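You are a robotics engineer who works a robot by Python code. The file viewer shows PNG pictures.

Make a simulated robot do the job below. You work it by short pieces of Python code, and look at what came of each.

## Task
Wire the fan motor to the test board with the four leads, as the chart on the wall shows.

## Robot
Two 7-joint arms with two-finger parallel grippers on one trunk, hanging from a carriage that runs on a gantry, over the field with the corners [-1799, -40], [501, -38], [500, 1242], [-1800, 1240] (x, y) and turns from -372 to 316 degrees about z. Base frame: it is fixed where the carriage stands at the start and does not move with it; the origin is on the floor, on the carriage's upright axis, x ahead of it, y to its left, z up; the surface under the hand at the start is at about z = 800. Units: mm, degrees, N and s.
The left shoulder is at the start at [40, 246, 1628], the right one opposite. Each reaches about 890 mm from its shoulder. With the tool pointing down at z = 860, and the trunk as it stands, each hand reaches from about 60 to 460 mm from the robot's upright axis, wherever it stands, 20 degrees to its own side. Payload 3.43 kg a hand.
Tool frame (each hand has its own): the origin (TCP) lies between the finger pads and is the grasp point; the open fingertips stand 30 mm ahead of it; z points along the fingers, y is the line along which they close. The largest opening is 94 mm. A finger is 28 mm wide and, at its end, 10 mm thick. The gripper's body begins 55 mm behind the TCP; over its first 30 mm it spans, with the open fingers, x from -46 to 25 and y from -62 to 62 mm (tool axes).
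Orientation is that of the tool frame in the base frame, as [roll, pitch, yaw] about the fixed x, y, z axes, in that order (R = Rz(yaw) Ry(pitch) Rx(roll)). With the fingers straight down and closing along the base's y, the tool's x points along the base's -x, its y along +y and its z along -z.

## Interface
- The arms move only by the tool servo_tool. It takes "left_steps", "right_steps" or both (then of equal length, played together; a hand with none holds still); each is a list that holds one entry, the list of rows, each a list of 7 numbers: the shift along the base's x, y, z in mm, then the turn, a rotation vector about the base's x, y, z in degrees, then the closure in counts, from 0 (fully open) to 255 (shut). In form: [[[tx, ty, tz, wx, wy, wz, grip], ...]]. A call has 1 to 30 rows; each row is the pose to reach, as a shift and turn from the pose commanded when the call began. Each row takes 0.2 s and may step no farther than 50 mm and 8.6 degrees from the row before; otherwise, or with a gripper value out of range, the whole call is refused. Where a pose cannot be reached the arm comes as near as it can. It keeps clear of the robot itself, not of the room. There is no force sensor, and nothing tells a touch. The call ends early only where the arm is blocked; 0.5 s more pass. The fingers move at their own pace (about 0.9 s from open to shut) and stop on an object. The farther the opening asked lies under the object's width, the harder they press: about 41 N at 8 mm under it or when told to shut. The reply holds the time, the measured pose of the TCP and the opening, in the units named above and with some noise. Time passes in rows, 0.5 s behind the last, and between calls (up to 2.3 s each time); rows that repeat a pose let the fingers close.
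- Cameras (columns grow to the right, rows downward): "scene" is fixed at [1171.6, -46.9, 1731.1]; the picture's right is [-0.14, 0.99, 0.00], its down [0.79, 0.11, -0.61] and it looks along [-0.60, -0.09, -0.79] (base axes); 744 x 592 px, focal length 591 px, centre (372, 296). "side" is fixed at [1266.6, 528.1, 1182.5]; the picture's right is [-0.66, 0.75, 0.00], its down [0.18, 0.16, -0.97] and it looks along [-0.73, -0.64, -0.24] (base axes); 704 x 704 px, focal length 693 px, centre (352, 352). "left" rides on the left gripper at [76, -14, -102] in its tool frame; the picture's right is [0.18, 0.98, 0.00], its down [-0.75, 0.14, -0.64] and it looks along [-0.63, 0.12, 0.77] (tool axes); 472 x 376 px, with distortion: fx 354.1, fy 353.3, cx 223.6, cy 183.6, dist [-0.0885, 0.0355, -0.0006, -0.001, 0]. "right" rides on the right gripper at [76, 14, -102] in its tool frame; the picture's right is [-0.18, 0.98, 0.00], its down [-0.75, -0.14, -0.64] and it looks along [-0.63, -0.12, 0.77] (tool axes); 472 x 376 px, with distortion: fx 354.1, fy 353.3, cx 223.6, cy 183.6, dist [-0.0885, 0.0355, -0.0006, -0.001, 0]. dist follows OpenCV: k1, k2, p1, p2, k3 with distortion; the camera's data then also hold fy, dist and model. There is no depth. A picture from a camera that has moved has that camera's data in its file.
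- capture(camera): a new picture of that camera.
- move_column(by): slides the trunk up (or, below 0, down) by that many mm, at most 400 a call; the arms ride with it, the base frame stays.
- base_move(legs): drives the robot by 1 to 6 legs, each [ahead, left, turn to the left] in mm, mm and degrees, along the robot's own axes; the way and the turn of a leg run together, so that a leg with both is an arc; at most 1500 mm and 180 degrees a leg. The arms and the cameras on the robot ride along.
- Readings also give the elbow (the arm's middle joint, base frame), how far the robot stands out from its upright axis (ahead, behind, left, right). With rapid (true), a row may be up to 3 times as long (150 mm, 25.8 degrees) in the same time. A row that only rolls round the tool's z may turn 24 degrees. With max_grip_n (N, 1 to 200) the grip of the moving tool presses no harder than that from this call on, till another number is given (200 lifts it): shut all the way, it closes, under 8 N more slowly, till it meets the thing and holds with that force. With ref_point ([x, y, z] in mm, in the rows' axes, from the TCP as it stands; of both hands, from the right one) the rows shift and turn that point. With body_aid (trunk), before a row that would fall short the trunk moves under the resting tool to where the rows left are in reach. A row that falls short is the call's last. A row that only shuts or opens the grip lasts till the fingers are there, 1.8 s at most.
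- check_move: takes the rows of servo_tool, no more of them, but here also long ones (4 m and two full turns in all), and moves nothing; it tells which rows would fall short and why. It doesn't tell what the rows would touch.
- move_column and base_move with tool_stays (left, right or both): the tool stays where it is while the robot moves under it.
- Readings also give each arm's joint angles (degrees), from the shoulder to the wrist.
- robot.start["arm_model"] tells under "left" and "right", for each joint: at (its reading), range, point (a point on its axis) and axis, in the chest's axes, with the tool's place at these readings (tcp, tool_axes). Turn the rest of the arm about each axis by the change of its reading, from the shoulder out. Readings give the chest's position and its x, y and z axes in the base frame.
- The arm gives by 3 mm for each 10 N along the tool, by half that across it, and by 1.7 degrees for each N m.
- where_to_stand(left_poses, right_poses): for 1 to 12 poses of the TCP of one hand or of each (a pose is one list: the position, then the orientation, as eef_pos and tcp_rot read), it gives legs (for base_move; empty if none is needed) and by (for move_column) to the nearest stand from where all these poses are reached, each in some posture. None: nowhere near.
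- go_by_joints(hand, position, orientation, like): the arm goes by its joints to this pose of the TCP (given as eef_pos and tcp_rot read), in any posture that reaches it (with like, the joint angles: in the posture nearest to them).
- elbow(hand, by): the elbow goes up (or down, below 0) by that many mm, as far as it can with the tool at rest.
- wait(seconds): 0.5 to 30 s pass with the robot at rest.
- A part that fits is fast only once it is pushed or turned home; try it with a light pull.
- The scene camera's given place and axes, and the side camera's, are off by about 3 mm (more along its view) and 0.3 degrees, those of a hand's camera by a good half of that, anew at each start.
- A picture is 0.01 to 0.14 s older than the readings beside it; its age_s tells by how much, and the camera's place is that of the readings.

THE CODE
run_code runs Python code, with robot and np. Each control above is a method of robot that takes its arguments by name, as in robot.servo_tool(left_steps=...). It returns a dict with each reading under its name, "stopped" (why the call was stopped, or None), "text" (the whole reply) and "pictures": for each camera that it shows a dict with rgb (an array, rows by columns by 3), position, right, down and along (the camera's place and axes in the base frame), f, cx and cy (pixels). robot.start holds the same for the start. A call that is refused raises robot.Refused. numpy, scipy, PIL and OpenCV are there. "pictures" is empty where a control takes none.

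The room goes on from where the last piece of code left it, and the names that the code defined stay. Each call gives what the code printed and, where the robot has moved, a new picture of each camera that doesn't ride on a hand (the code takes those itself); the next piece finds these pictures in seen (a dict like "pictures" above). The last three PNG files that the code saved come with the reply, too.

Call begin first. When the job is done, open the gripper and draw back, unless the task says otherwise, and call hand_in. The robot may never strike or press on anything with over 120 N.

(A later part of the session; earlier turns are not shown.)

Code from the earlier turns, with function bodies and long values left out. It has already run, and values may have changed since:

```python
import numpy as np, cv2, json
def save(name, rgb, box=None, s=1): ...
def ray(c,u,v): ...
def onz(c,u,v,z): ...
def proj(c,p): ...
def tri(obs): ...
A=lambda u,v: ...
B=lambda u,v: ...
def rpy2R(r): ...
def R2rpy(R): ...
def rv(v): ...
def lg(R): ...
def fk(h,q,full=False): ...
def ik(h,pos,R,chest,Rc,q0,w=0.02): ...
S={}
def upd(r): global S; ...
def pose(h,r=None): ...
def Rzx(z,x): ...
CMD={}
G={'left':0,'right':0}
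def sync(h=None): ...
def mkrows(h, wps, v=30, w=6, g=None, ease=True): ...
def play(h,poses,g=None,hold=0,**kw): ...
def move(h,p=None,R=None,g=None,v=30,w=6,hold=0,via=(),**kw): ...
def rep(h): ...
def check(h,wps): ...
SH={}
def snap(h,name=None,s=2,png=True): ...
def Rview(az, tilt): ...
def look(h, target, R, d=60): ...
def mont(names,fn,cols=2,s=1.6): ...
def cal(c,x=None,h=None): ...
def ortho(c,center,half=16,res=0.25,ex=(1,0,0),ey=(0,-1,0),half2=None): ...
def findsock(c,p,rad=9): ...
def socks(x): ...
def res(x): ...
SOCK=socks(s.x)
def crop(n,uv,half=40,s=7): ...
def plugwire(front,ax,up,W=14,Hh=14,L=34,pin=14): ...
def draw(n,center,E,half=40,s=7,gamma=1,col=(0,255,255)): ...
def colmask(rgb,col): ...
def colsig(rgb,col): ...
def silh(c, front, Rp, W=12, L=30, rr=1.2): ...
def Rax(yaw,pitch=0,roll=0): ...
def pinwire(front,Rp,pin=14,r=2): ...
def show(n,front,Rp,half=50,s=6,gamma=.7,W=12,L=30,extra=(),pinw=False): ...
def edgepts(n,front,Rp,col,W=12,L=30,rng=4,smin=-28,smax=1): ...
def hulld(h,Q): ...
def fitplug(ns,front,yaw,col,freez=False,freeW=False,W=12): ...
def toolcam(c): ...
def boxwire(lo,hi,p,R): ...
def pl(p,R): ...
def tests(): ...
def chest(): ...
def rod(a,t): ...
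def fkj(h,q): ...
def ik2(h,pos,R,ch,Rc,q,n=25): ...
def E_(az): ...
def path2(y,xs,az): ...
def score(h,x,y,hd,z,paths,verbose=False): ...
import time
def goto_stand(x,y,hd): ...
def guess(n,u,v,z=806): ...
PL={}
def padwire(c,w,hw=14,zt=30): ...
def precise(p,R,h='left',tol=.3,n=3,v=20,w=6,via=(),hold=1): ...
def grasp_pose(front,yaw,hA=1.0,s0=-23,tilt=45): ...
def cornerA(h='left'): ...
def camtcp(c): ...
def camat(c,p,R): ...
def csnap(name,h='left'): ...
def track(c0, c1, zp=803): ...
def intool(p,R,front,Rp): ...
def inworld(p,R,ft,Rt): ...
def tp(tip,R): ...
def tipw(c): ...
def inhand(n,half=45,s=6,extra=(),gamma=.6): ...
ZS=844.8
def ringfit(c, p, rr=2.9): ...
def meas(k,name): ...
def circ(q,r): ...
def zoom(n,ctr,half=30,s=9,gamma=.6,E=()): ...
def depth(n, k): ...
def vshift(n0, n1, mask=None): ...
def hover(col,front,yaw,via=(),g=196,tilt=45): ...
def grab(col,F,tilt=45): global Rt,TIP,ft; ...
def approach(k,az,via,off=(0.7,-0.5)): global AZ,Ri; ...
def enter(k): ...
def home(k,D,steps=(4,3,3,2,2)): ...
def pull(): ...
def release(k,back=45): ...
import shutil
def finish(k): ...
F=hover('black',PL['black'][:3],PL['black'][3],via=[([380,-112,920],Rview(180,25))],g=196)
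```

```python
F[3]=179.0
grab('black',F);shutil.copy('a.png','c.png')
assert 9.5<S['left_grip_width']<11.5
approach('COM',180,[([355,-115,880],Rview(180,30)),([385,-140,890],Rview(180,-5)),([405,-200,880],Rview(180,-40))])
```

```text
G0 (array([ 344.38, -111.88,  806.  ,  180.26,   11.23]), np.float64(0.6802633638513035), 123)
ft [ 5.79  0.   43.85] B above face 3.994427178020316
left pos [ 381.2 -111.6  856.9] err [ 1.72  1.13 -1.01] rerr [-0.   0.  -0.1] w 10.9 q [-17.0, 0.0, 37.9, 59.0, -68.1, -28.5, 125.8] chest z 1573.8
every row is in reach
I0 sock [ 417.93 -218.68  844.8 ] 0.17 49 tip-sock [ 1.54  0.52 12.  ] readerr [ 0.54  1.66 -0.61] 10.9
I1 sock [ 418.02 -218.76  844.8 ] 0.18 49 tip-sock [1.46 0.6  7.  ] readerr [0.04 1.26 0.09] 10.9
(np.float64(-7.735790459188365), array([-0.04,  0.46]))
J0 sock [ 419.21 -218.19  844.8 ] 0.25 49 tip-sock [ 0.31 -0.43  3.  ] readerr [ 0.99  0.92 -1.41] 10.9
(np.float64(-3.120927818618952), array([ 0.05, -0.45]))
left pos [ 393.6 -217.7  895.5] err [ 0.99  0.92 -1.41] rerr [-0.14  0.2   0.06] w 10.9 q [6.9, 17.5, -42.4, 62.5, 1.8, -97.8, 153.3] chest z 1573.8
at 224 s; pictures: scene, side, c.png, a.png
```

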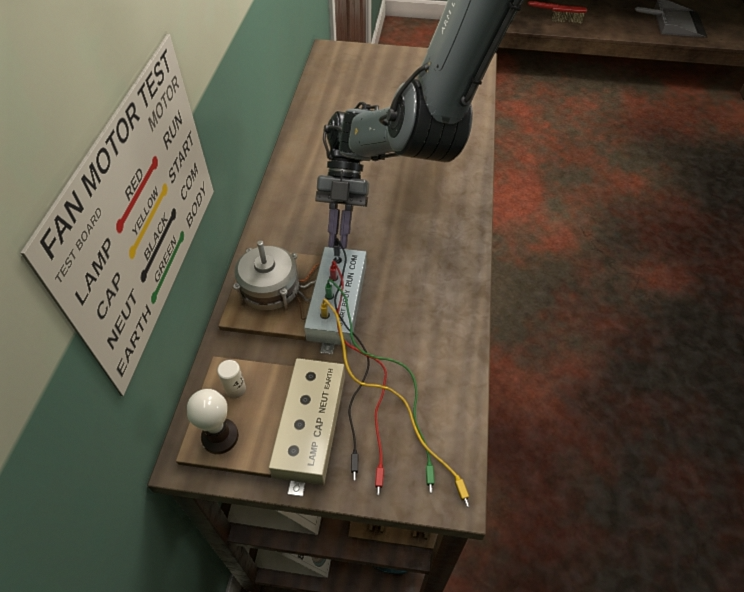

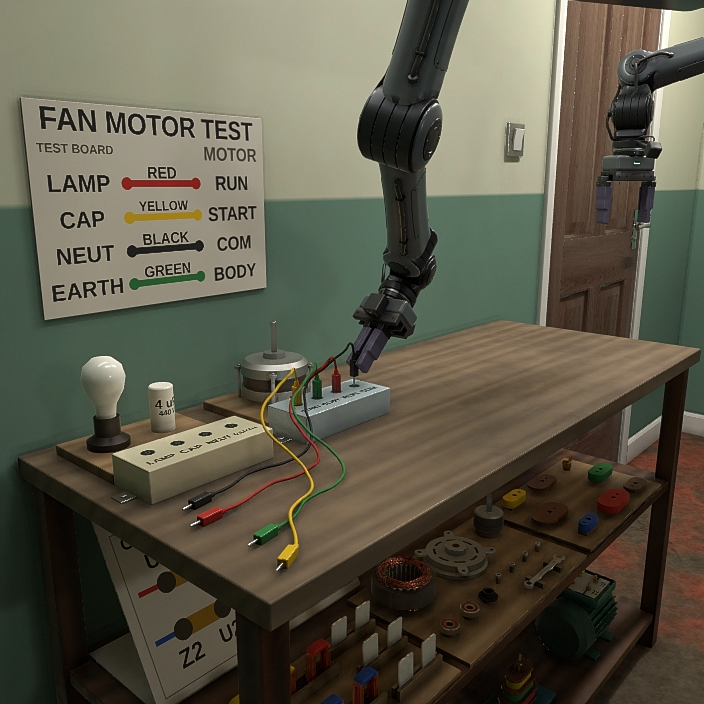

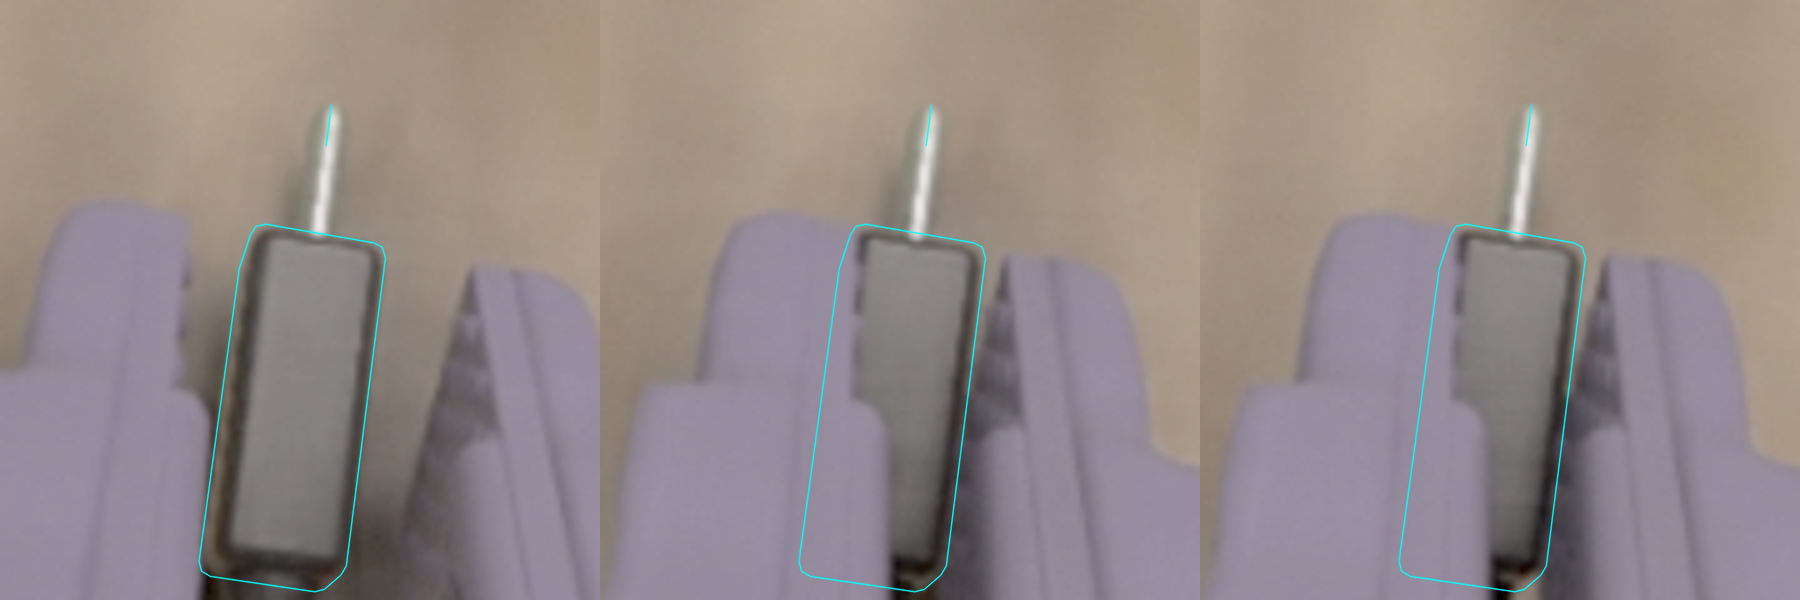

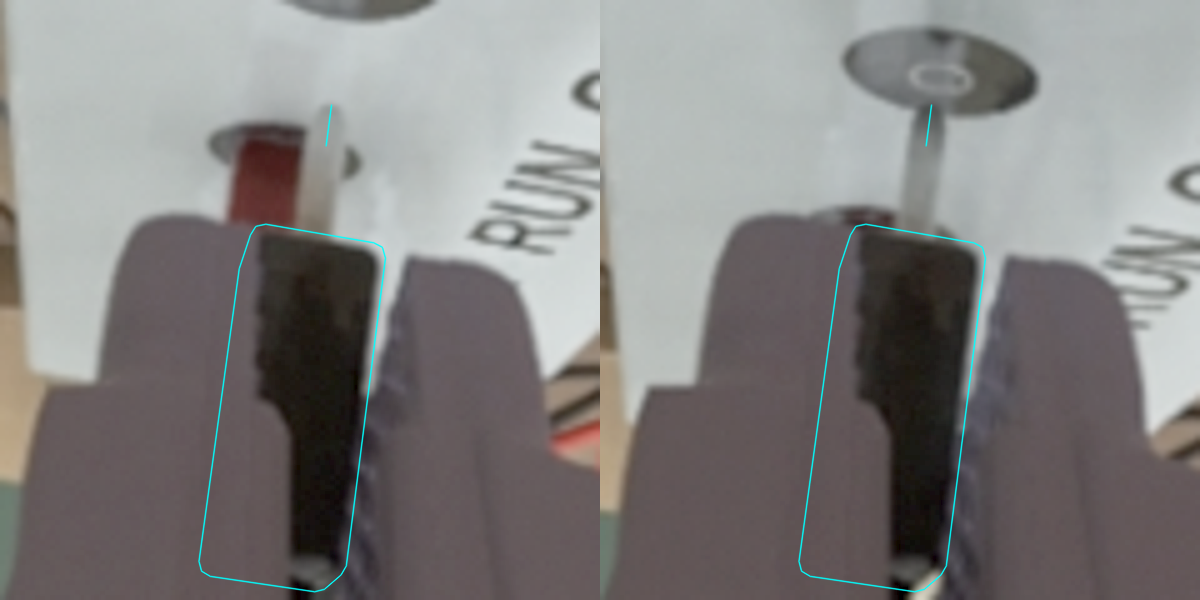

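```python
D=finish('COM')
```

```text
J0 sock [ 419.08 -217.75  844.8 ] 0.18 49 tip-sock [ 0.41 -0.62  3.  ] readerr [ 1.02  0.57 -1.31] 10.9
(np.float64(-3.1585827964742066), array([ 0.07, -0.65]))
J1 sock [ 417.4  -219.13  844.8 ] 0.1 49 tip-sock [2.09 0.76 0.  ] readerr [0.52 0.47 0.59] 10.9
   cmd depth -0.0 seen (np.float64(-0.9546828797348326), array([-0.05,  0.56]))
J2 sock [ 418.33 -218.63  844.8 ] 0.18 49 tip-sock [ 1.16  0.26 -3.  ] readerr [0.62 0.57 0.49] 10.9
   cmd depth 3.0 seen (np.float64(2.5024631528509644), array([-0.01,  0.15]))
J3 sock [ 417.54 -218.77  844.8 ] 0.14 49 tip-sock [ 1.95  0.4  -5.5 ] readerr [0.82 1.57 0.99] 10.9
   cmd depth 5.5 seen (np.float64(4.69395929625432), array([-0.02,  0.21]))
cmd 9.5 seen 8.06 (np.float64(3.37), 7) [-0.68  1.47  1.29] 10.9
cmd 12.5 seen 9.57 (np.float64(1.51), 4) [0.02 0.37 2.49] 10.9
cmd 15.5 seen 12.41 (np.float64(2.84), 4) [-0.38 -0.13  2.59] 10.9
cmd 17.5 seen 13.88 (np.float64(1.47), 5) [-0.78  0.67  2.79] 10.9
cmd 19.5 seen 14.01 (np.float64(0.13), 4) [-0.88  0.57  4.69] 10.9
pull (np.float64(-0.55), 5) [ 0.02  0.07 -1.81]
again (np.float64(-0.04), 5) [ 0.02 -0.23  4.99]
at 233 s; pictures: scene, side, c.png, a.png
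```

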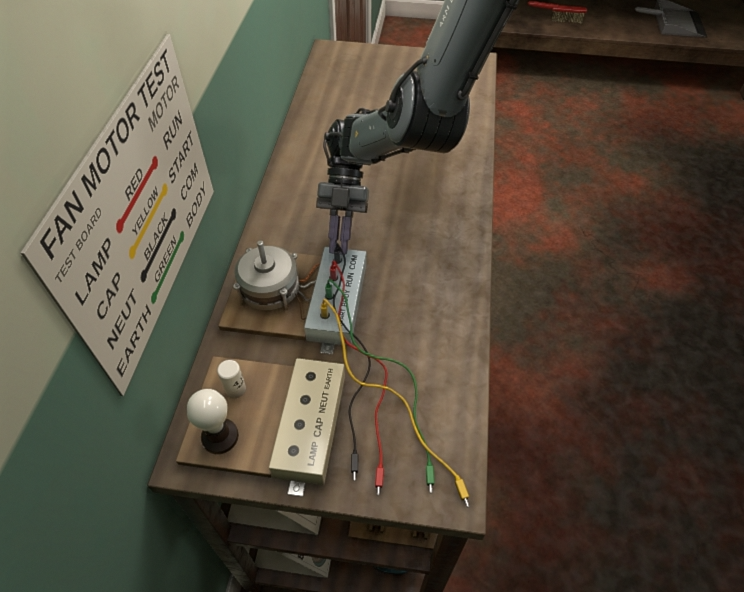

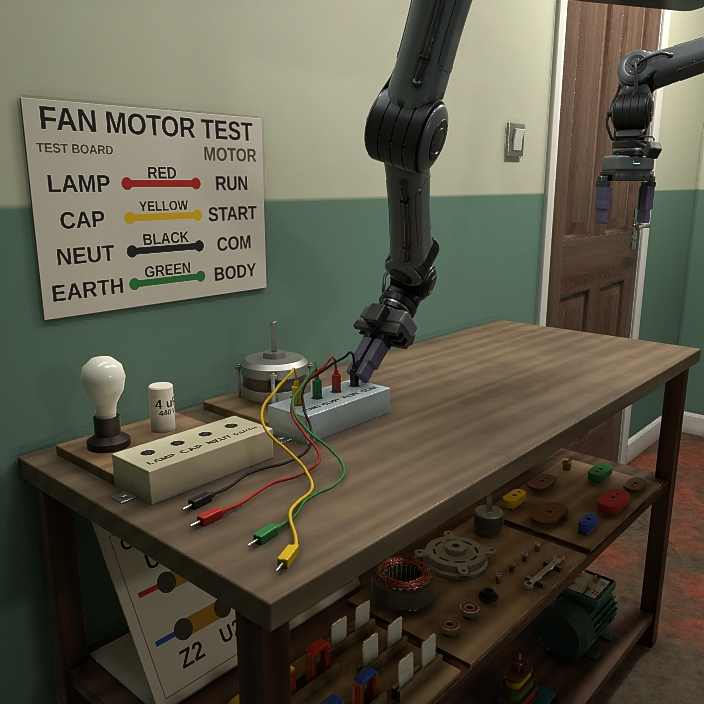

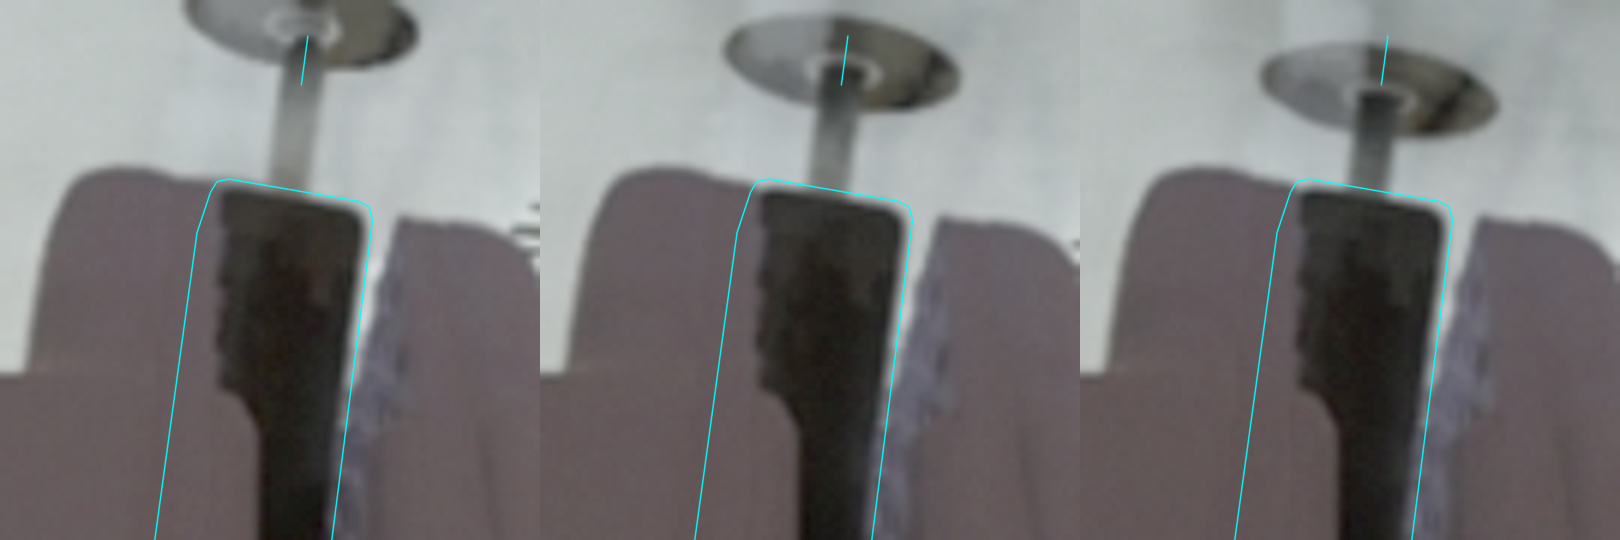

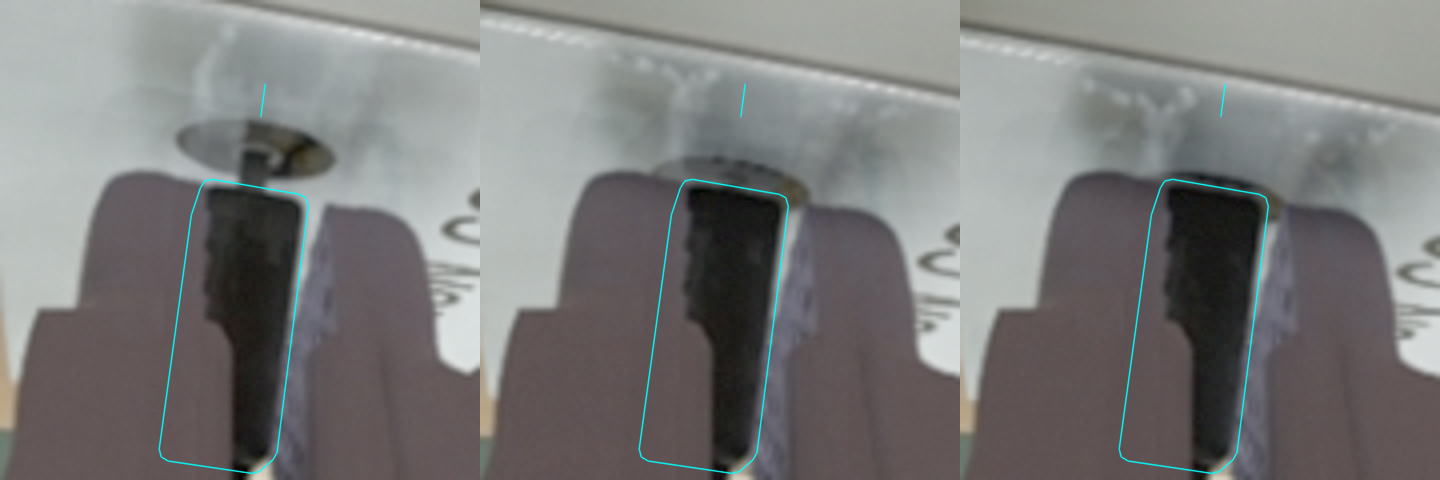

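```python
release('COM')
move('left',[340,-190,1000],Rview(170,-10),v=20,w=5)
def path1(y,xs,az,yaw=0):
    Ri=Rview(az,-45);return [([800,y,900],Rview(yaw,20)),([800,y,890],Rview(yaw,45)),([800,y,832],Rview(yaw,45)),([(800+xs)/2,(y-218)/2,940],Rview(az/2,0)),(np.array([xs,-218,930])+27*E_(az),Ri),(np.array([xs,-218,875])+27*E_(az),Ri)]
t0=time.time()
for az in(0,30,50,70):
    paths=[path1(-2,684,az),path1(-122,729,az),path1(40,774,az,30),path1(-80,819,az)];out=[]
    for hd in(-45,-60,-75,-90,-105):
        for x in(400,495):
            for y in(-30,50,130,210,290):
                for z in(1620,1560,1500):
                    out.append((round(float(score('left',x,y,hd,z,paths)),1),x,y,hd,z))
    out.sort();print(az,out[:12],time.time()-t0)
```

```text
0 [(0.2, 400, 50, -90, 1500), (0.3, 400, -30, -90, 1500), (0.3, 400, -30, -75, 1560), (0.3, 495, -30, -60, 1560), (0.3, 495, 50, -90, 1620), (0.3, 495, 130, -90, 1560), (0.4, 400, -30, -90, 1560), (0.4, 400, 50, -105, 1500), (0.4, 495, 50, -105, 1620), (0.5, 495, -30, -105, 1560), (0.5, 495, -30, -105, 1620), (0.5, 495, -30, -90, 1560)] 7.797037839889526
30 [(0.2, 495, -30, -105, 1560), (0.3, 400, -30, -105, 1620), (0.3, 400, -30, -75, 1560), (0.3, 495, -30, -60, 1560), (0.3, 495, 50, -90, 1620), (0.3, 495, 130, -105, 1620), (0.3, 495, 130, -90, 1620), (0.4, 400, 50, -105, 1500), (0.4, 400, 130, -105, 1560), (0.4, 400, 210, -105, 1560), (0.4, 495, -30, -105, 1620), (0.4, 495, 50, -105, 1560)] 19.439631938934326
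50 [(0.2, 495, -30, -105, 1560), (0.2, 495, 210, -105, 1620), (0.3, 400, -30, -75, 1560), (0.3, 495, -30, -60, 1560), (0.3, 495, 50, -90, 1620), (0.3, 495, 50, -75, 1620), (0.3, 495, 130, -105, 1620), (0.3, 495, 130, -90, 1560), (0.3, 495, 130, -90, 1620), (0.4, 400, -30, -105, 1620), (0.4, 400, 50, -105, 1500), (0.4, 400, 50, -105, 1620)] 28.605015754699707
70 [(0.2, 400, 210, -105, 1620), (0.2, 495, 210, -105, 1620), (0.3, 400, -30, -75, 1560), (0.3, 400, -30, -45, 1560), (0.3, 495, -30, -60, 1560), (0.3, 495, 50, -105, 1620), (0.3, 495, 50, -90, 1620), (0.3, 495, 50, -75, 1620), (0.3, 495, 130, -105, 1560), (0.3, 495, 130, -105, 1620), (0.3, 495, 130, -90, 1620), (0.4, 400, -30, -90, 1560)] 37.38046383857727
at 240 s; pictures: scene, side, b.png
```

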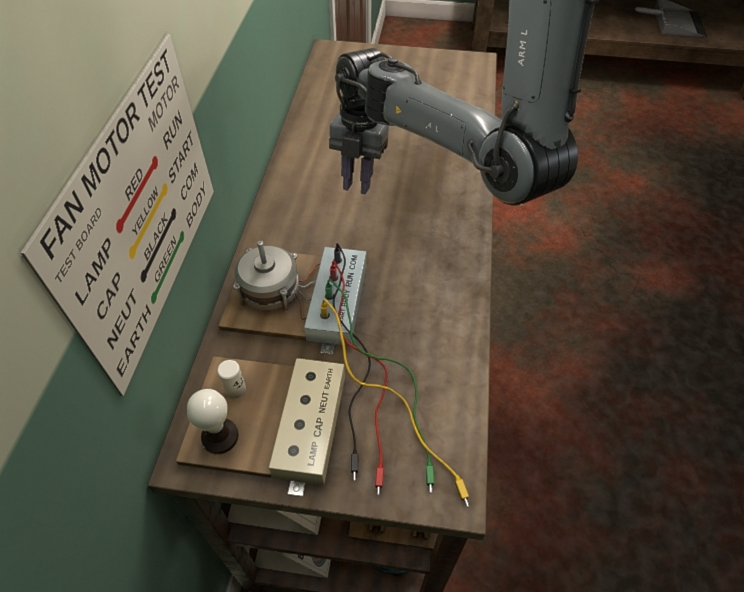

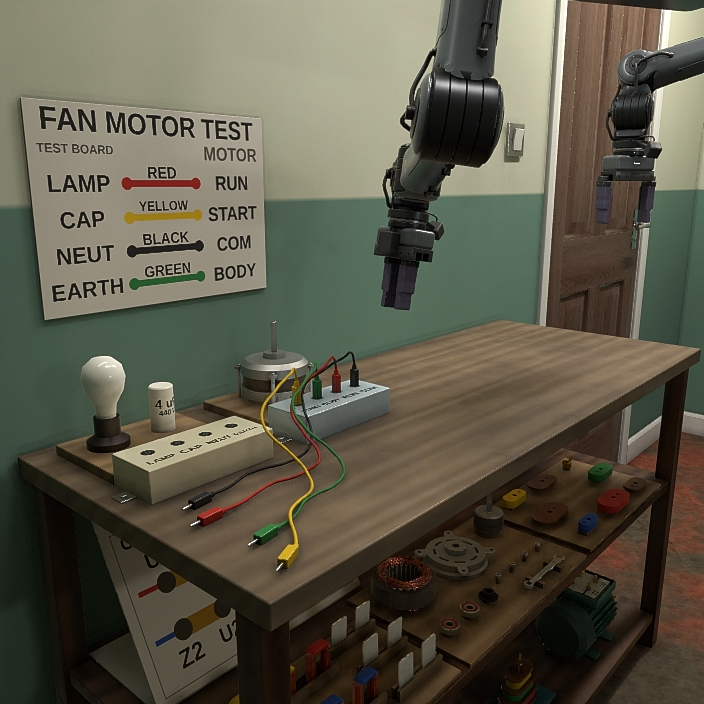

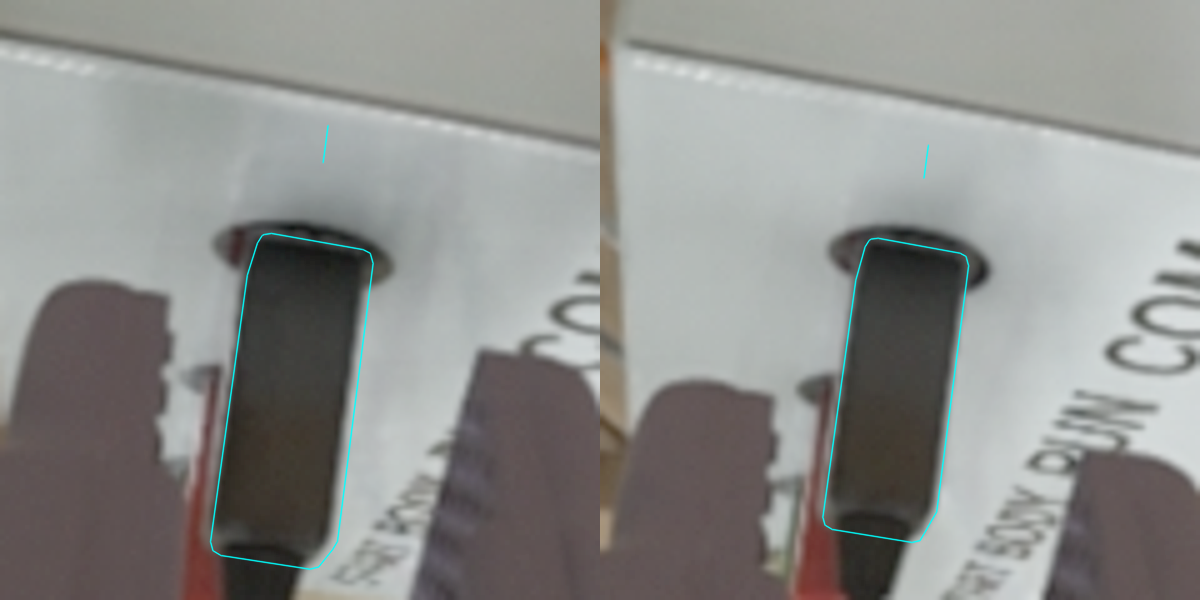

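```python
goto_stand(490,130,-92)
move('left',[790,-90,960],Rview(90,0),w=8);move('left',[800,-60,940],Rview(10,10),w=8);rep('left')
for az in(0,25,50):
    for y,xs,yw in[(-2,684,0),(-122,729,0),(40,774,30),(-80,819,0)]:
        print(az,y,end=' ');check('left',path1(y,xs,az,yw))
```

```text
[484.9, 131.4, -92.2] [721.4, -171.7, 1001.5] [157.4, -273.3, 1128.4]
left pos [800.3 -58.6 939.1] err [ 0.3  1.4 -0.9] rerr [-0.16 -0.23  0.06] w 23.6 q [-17.6, 47.9, -35.0, 103.5, -42.5, -60.8, 10.4] chest z 1573.0
0 -2 every row is in reach
0 -122 every row is in reach
0 40 every row is in reach
0 -80 every row is in reach
25 -2 every row is in reach
25 -122 every row is in reach
25 40 every row is in reach
25 -80 every row is in reach
50 -2 every row is in reach
50 -122 every row is in reach
50 40 every row is in reach
50 -80 every row is in reach
at 250 s; pictures: scene, side
```

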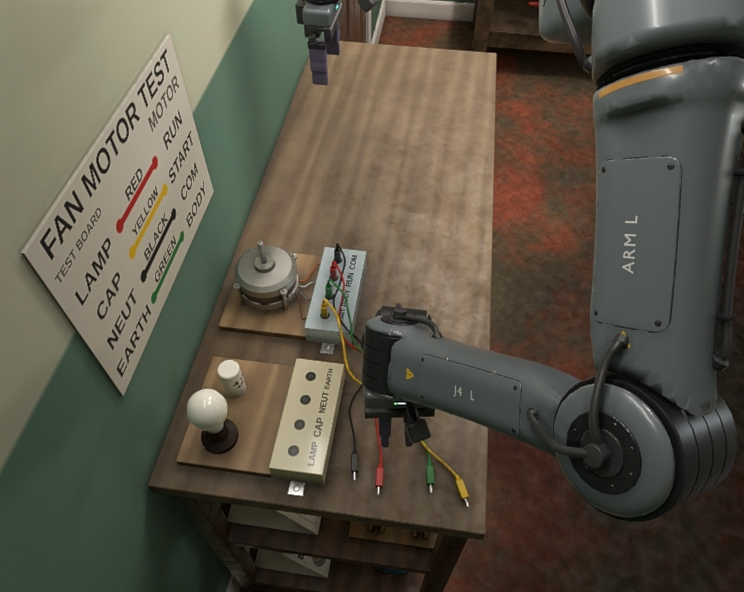

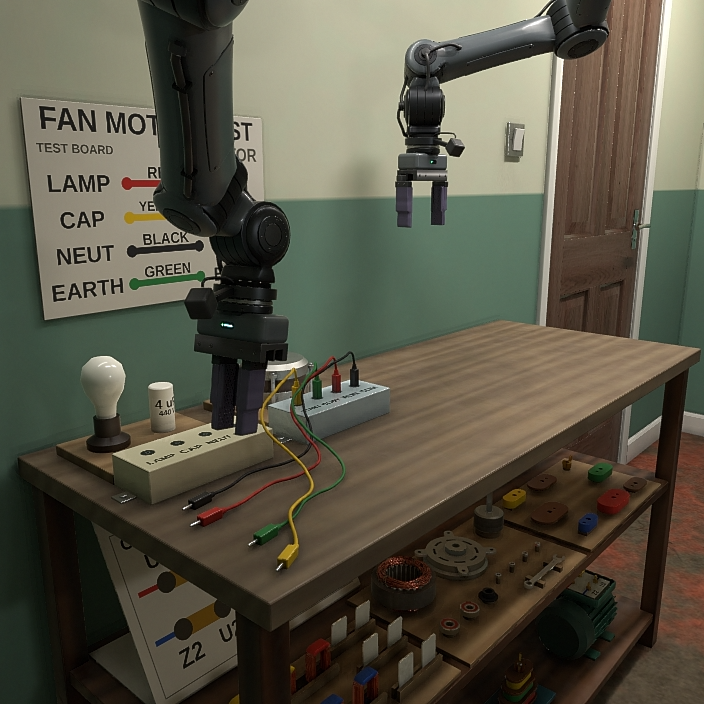

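```python
G['left']=0
errs=[];rerrs=[]
def logerr():
    p,R=pose('left');errs.append(p-CMD['left'][0]);rerrs.append(lg(CMD['left'][1].T@R))
views=[('N0',[730,-70,806],Rview(0,35),170),('N1',[815,-100,806],Rview(0,45),90),('N2',[815,15,806],Rview(0,45),80),('N3',[815,15,806],Rview(0,15),90),('N4',[760,-205,845],Rview(0,20),130),('N5',[750,-205,845],Rview(0,-30),110)]
for n,t,R,d in views:
    p=look('left',t,R,d);print(n,p)
    move('left',p+[0,0,6],R,hold=1);logerr();move('left',p+[0,4,3],R,hold=1);logerr();move('left',p,R,hold=1);logerr();csnap(n)
print(np.mean(errs,0),np.std(errs,0),np.mean(rerrs,0),np.std(rerrs,0))
mont(['N0','N1','N2','N3','N4','N5'],'m1.png',cols=3,s=1.3)
```

```text
N0 [707.06 -53.71 992.92]
N1 [778.54 -91.38 908.67]
N2 [780.86  22.67 898.99]
N3 [834.76  23.62 913.15]
N4 [ 778.28 -192.54  992.48]
N5 [ 857.23 -194.46  916.29]
[-0.44  1.04 -1.28] [0.65 0.77 0.73] [ 0.01 -0.09 -0.08] [0.16 0.12 0.17]
at 270 s; pictures: scene, side, m1.png
```

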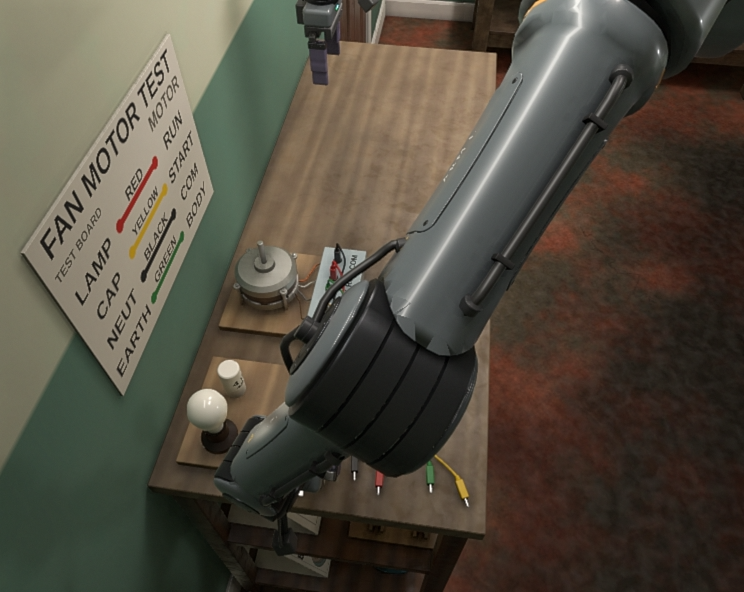

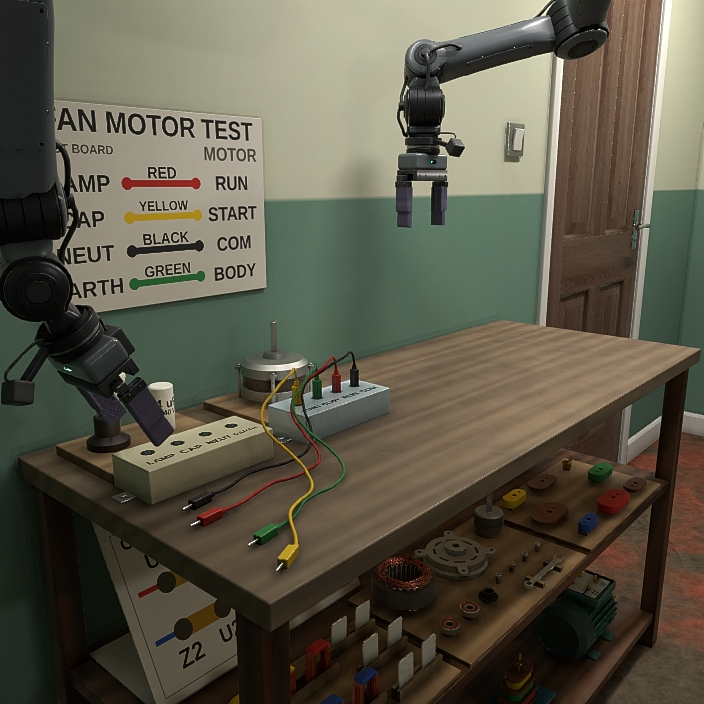

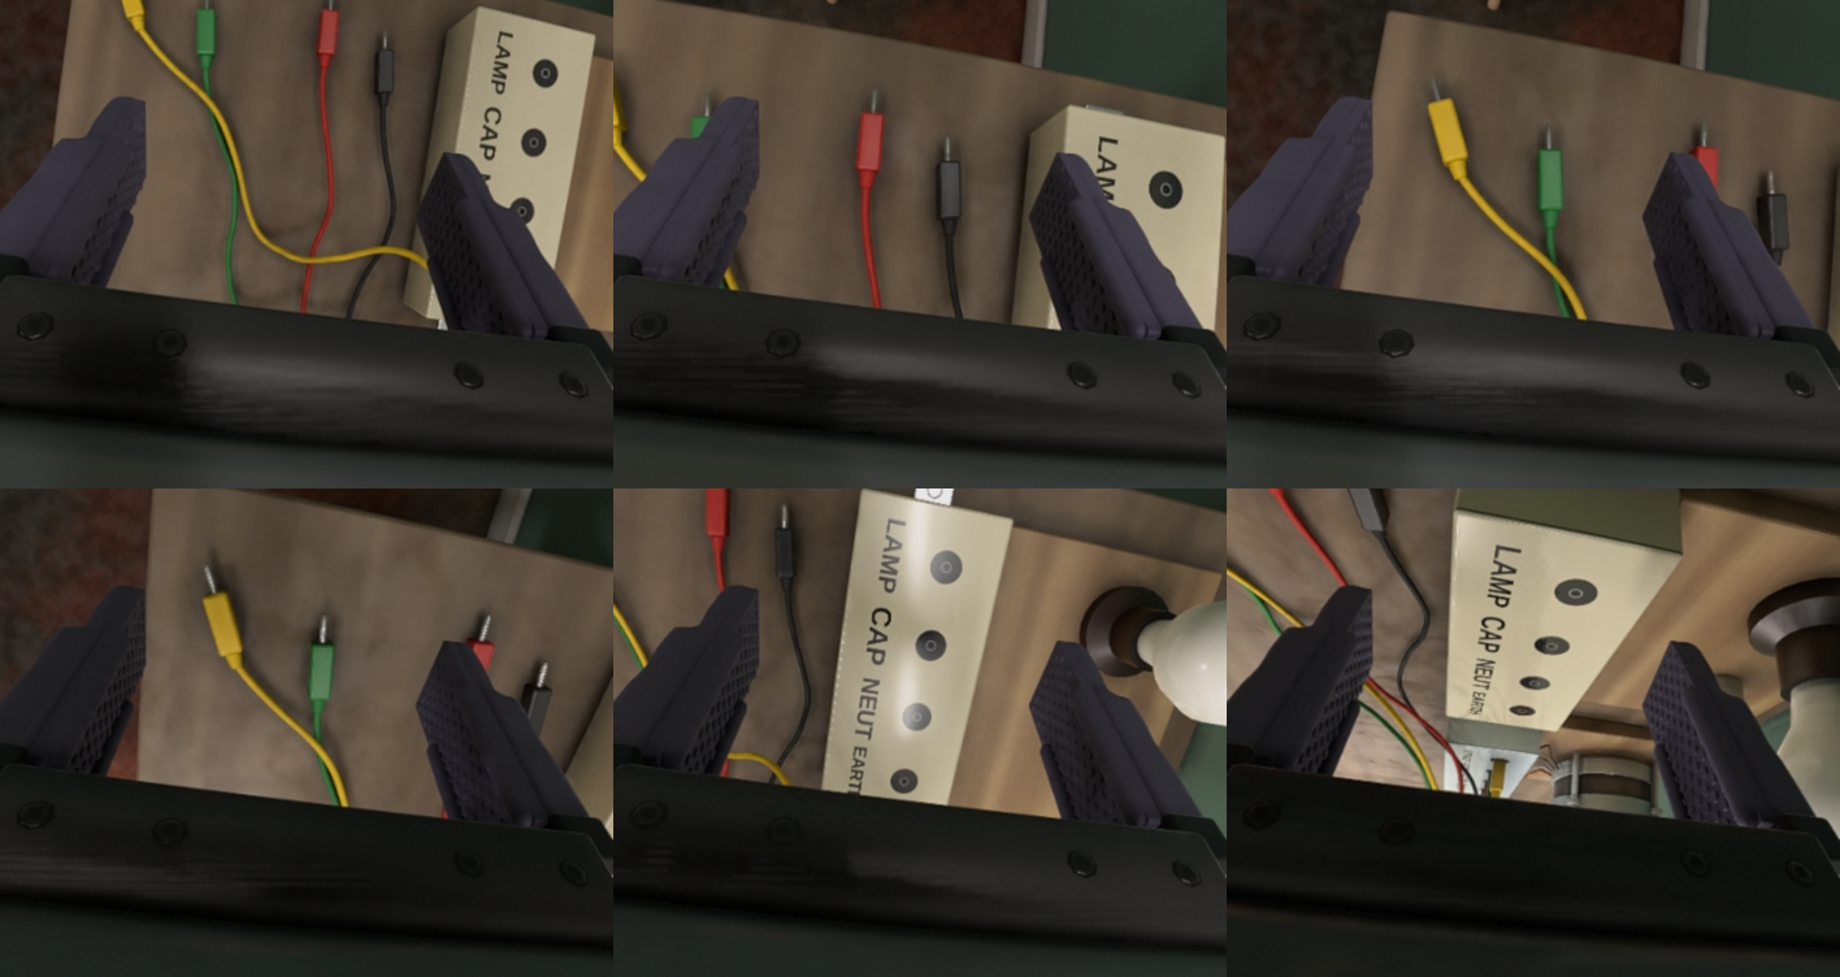

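```python
dC=np.mean(errs,0)+[0,0,.3]
CMD['left']=(CMD['left'][0]+dC,CMD['left'][1])
for n in['N%d'%i for i in range(6)]: SH[n]=camat(SH[n],SH[n]['tp']+dC,SH[n]['tR'])
for n in('N0','N4','N5'):
    for k in('LAMP','CAP','NEUT','EARTH'):
        f=findsock(cal(SH[n]),[*SOCK[k][:2],ZS])
        if f and f[2]<.3: print(n,k,f[3]-SOCK[k],round(f[1],2))
for col,n,uv,yw in[('green','N2',((1550-1227)/1.3,150/1.3),6),('yellow','N2',((1441-1227)/1.3,100/1.3),26),('red','N1',((873-613)/1.3,113/1.3),3),('black','N1',((949-613)/1.3,162/1.3),8)]:
    g=guess(n,*uv);f=fitplug([n],g,yw,col,W=11.3);print(col,g,f);PL[col]=f[0]
G['left']=196
move('left',[840,-120,960],Rview(0,0),v=20,w=5)
F=hover('green',PL['green'][:3],PL['green'][3],via=[([810,-20,920],Rview(3,30))])
```

```text
N0 LAMP [-0.53  0.07  0.03] 8.99
N0 CAP [-0.51  0.2   0.03] 9.01
N4 LAMP [-0.79  0.2   0.03] 9.12
N4 CAP [-0.78  0.39  0.03] 9.08
N4 NEUT [-0.88  0.42  0.03] 9.02
N4 EARTH [-0.85  0.78  0.03] 9.0
N5 LAMP [1.41 0.81 0.03] 8.95
N5 CAP [1.77 0.65 0.03] 8.95
N5 NEUT [2.17 0.52 0.03] 8.89
N5 EARTH [2.56 0.43 0.03] 8.75
green [829.62   2.02 806.  ] (array([829.09,   2.12, 806.  ,   7.99,  11.3 ]), np.float64(0.28876190536092433), 82)
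yellow [845.56  58.26 806.  ] (array([843.6 ,  58.56, 806.  ,  24.15,  11.3 ]), np.float64(0.12833975720627674), 83)
red [844.17 -78.9  806.  ] (array([842.86, -78.45, 806.  ,   3.13,  11.3 ]), np.float64(0.11939711459446664), 78)
black [ 825.11 -121.2   806.  ] (array([ 824.56, -120.73,  806.  ,    7.14,   11.3 ]), np.float64(0.6819461715405898), 80)
hover (array([828.21,   2.24, 806.5 ,   7.55,  12.  ]), np.float64(0.931378273385326), 96)
hover2 (array([827.81,   2.8 , 806.5 ,   8.51,  11.99]), np.float64(0.3834534002222147), 115)
left pos [793.7  -2.7 848.4] err [-0.3  -0.41  0.49] rerr [-0.14 -0.02 -0.19] w 22.2 q [24.2, 17.3, -106.7, 55.7, -74.2, -57.3, 76.6] chest z 1572.8
at 275 s; pictures: scene, side, a.png
```

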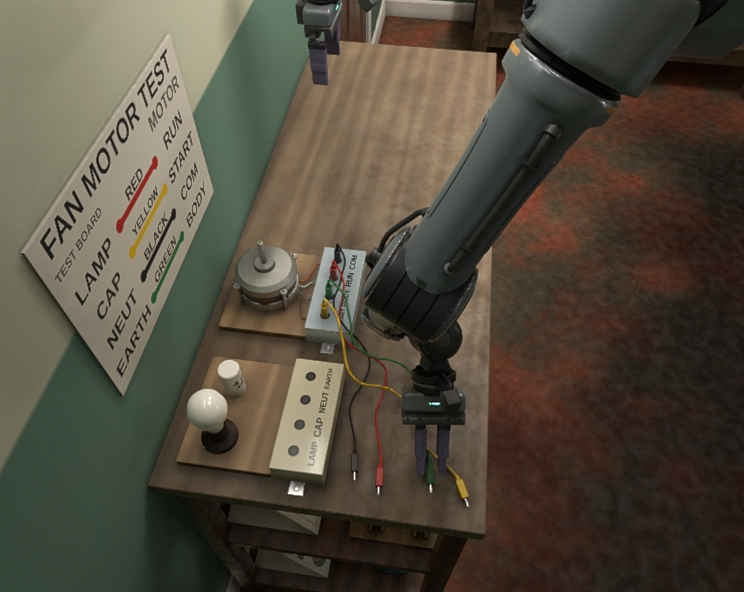

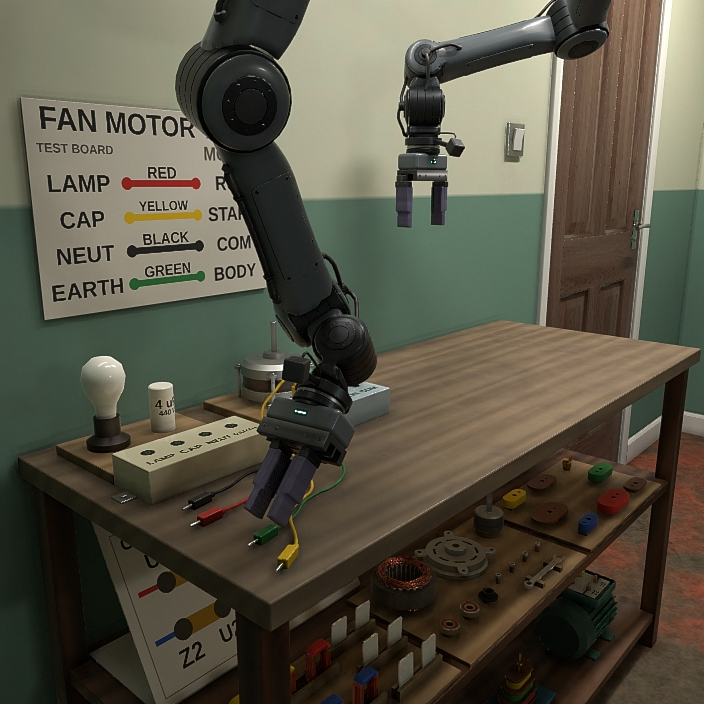

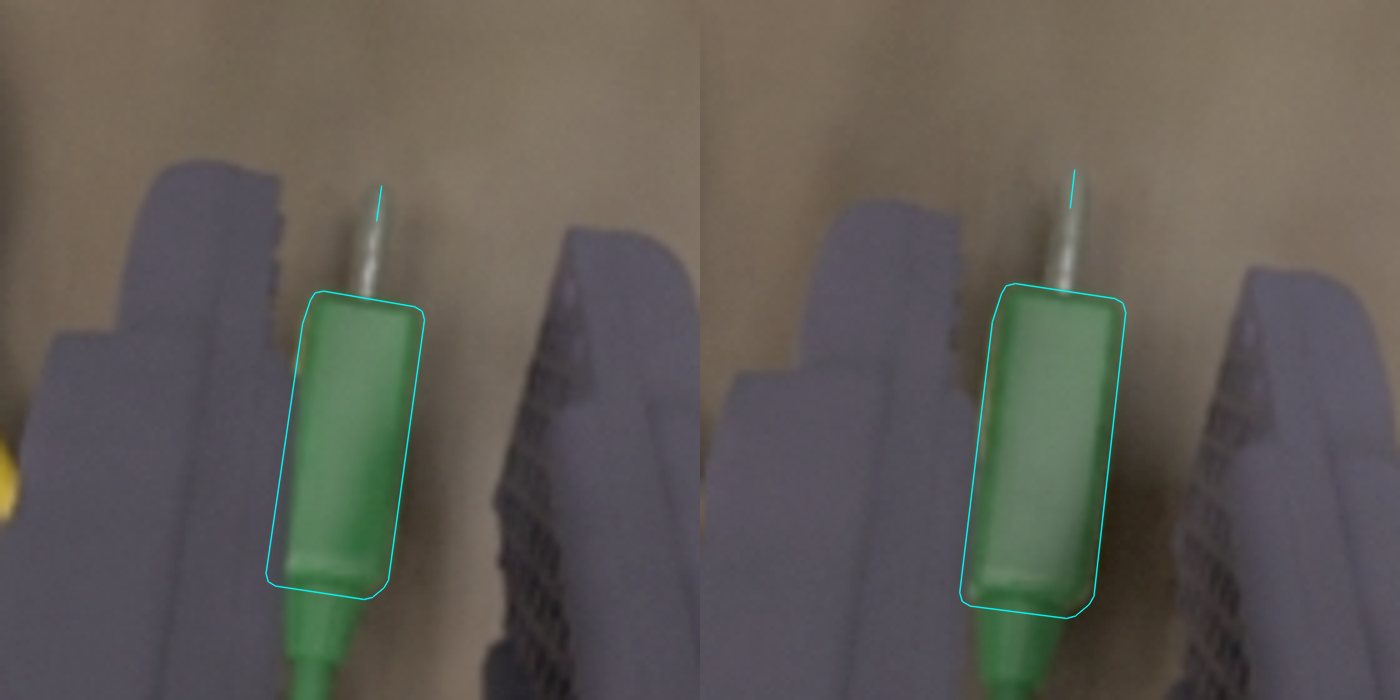

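```python
grab('green',F);shutil.copy('a.png','c.png')
assert 9.5<S['left_grip_width']<11.5
move('left',*tp([820,-70,865],Rview(0,30)),v=12,w=4)
move('left',*tp([770,-140,895],Rview(0,0)),v=12,w=4,hold=1);rep('left')
```

```text
G0 (array([828.63,   2.73, 806.  ,   7.83,  11.31]), np.float64(0.49726469381234895), 128)
ft [ 6.08  0.   44.14] B above face 4.400328294797264
left pos [794.9  -2.1 858.6] err [1.42 0.24 0.69] rerr [-0.   -0.    0.09] w 10.7 q [25.0, 18.0, -106.4, 58.2, -77.7, -56.8, 80.5] chest z 1573.0
left pos [ 753.5 -139.5  949.8] err [-0.52  0.5   0.76] rerr [ 0.1 -0.1  0. ] w 10.7 q [47.5, 52.0, -109.5, 100.4, -38.3, -33.0, 39.2] chest z 1572.9
at 284 s; pictures: scene, side, a.png, c.png
```

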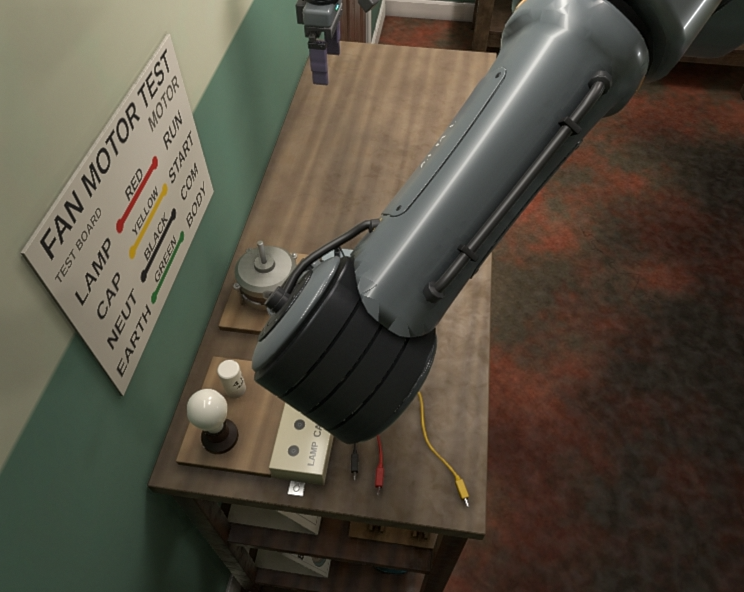

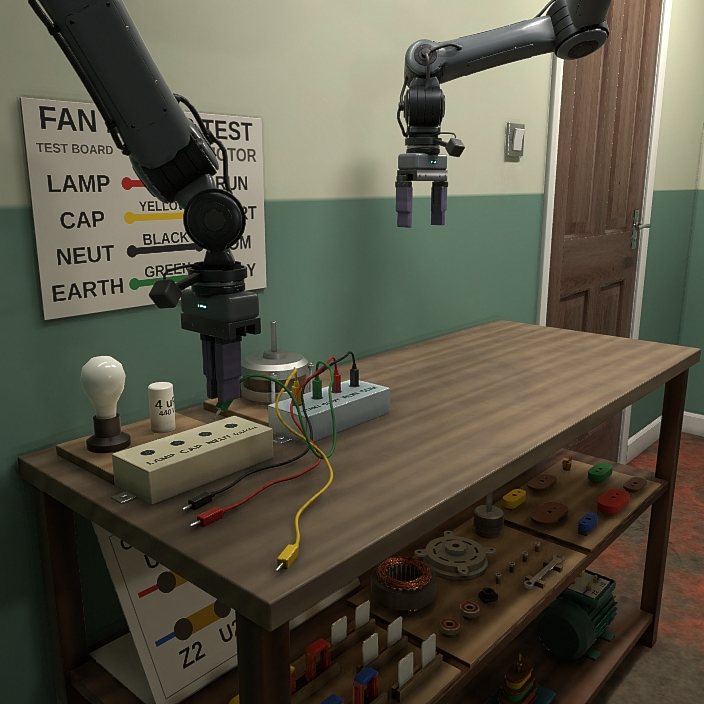

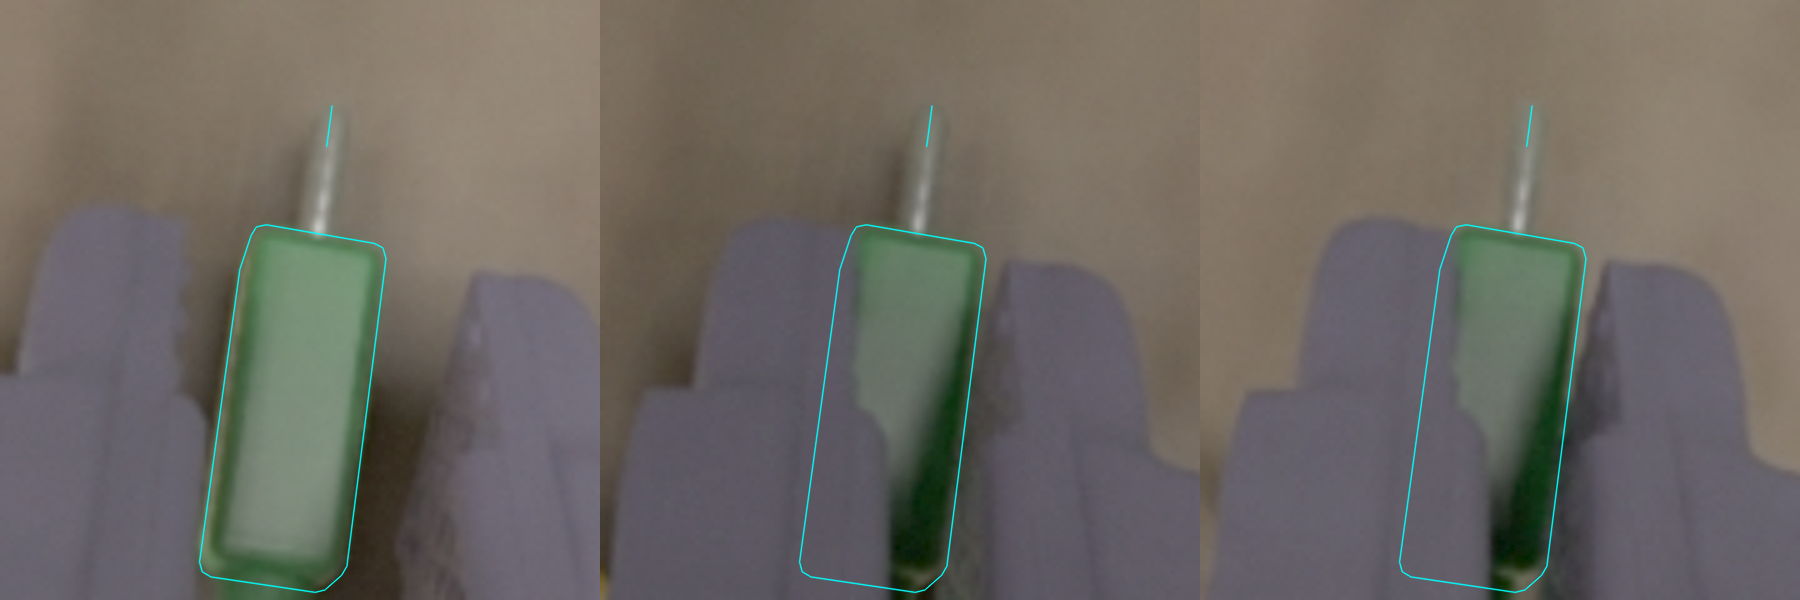

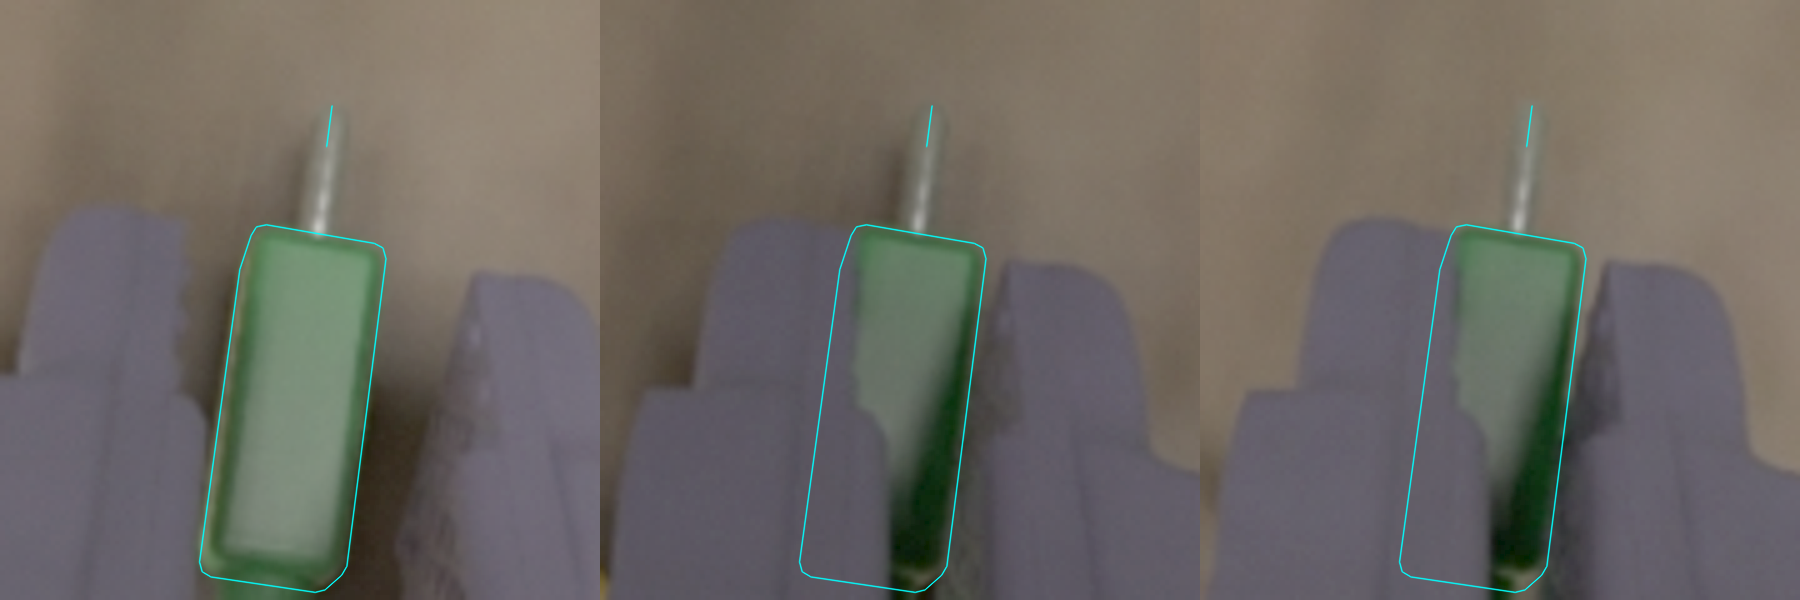

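```python
print(S['left_elbow'])
move('left',*tp([735,-185,890],Rview(8,-25)),v=12,w=4);print(S['left_elbow'])
assert S['left_elbow'][1]>-300
approach('EARTH',10,[([700,-210,880],Rview(10,-42))],off=(-0.9,0.3));print(S['left_elbow'])
```

```text
[970.8, -92.9, 1410.0]
[992.1, -65.0, 1414.7]
every row is in reach
I0 sock [ 683.24 -217.36  844.8 ] 0.18 50 tip-sock [-0.11 -0.3  12.  ] readerr [ 0.26 -0.32  0.49] 10.7
I1 sock [ 682.74 -217.57  844.8 ] 0.18 50 tip-sock [ 0.39 -0.08  7.  ] readerr [-0.34 -0.92  0.09] 10.7
(np.float64(-6.829066697239568), array([ 0.05, -0.17]))
J0 sock [ 683.6  -217.26  844.8 ] 0.18 50 tip-sock [-0.52 -0.22  3.  ] readerr [-0.29 -0.39  0.59] 10.7
(np.float64(-3.2579061546946377), array([ 0.02, -0.06]))
left pos [ 709.3 -213.2  897.9] err [-0.29 -0.39  0.59] rerr [ 0.09 -0.09  0.03] w 10.7 q [33.5, 46.0, -101.6, 67.4, -4.3, 24.2, 30.1] chest z 1574.6
[942.4, -65.0, 1353.7]
at 290 s; pictures: scene, side, a.png
```

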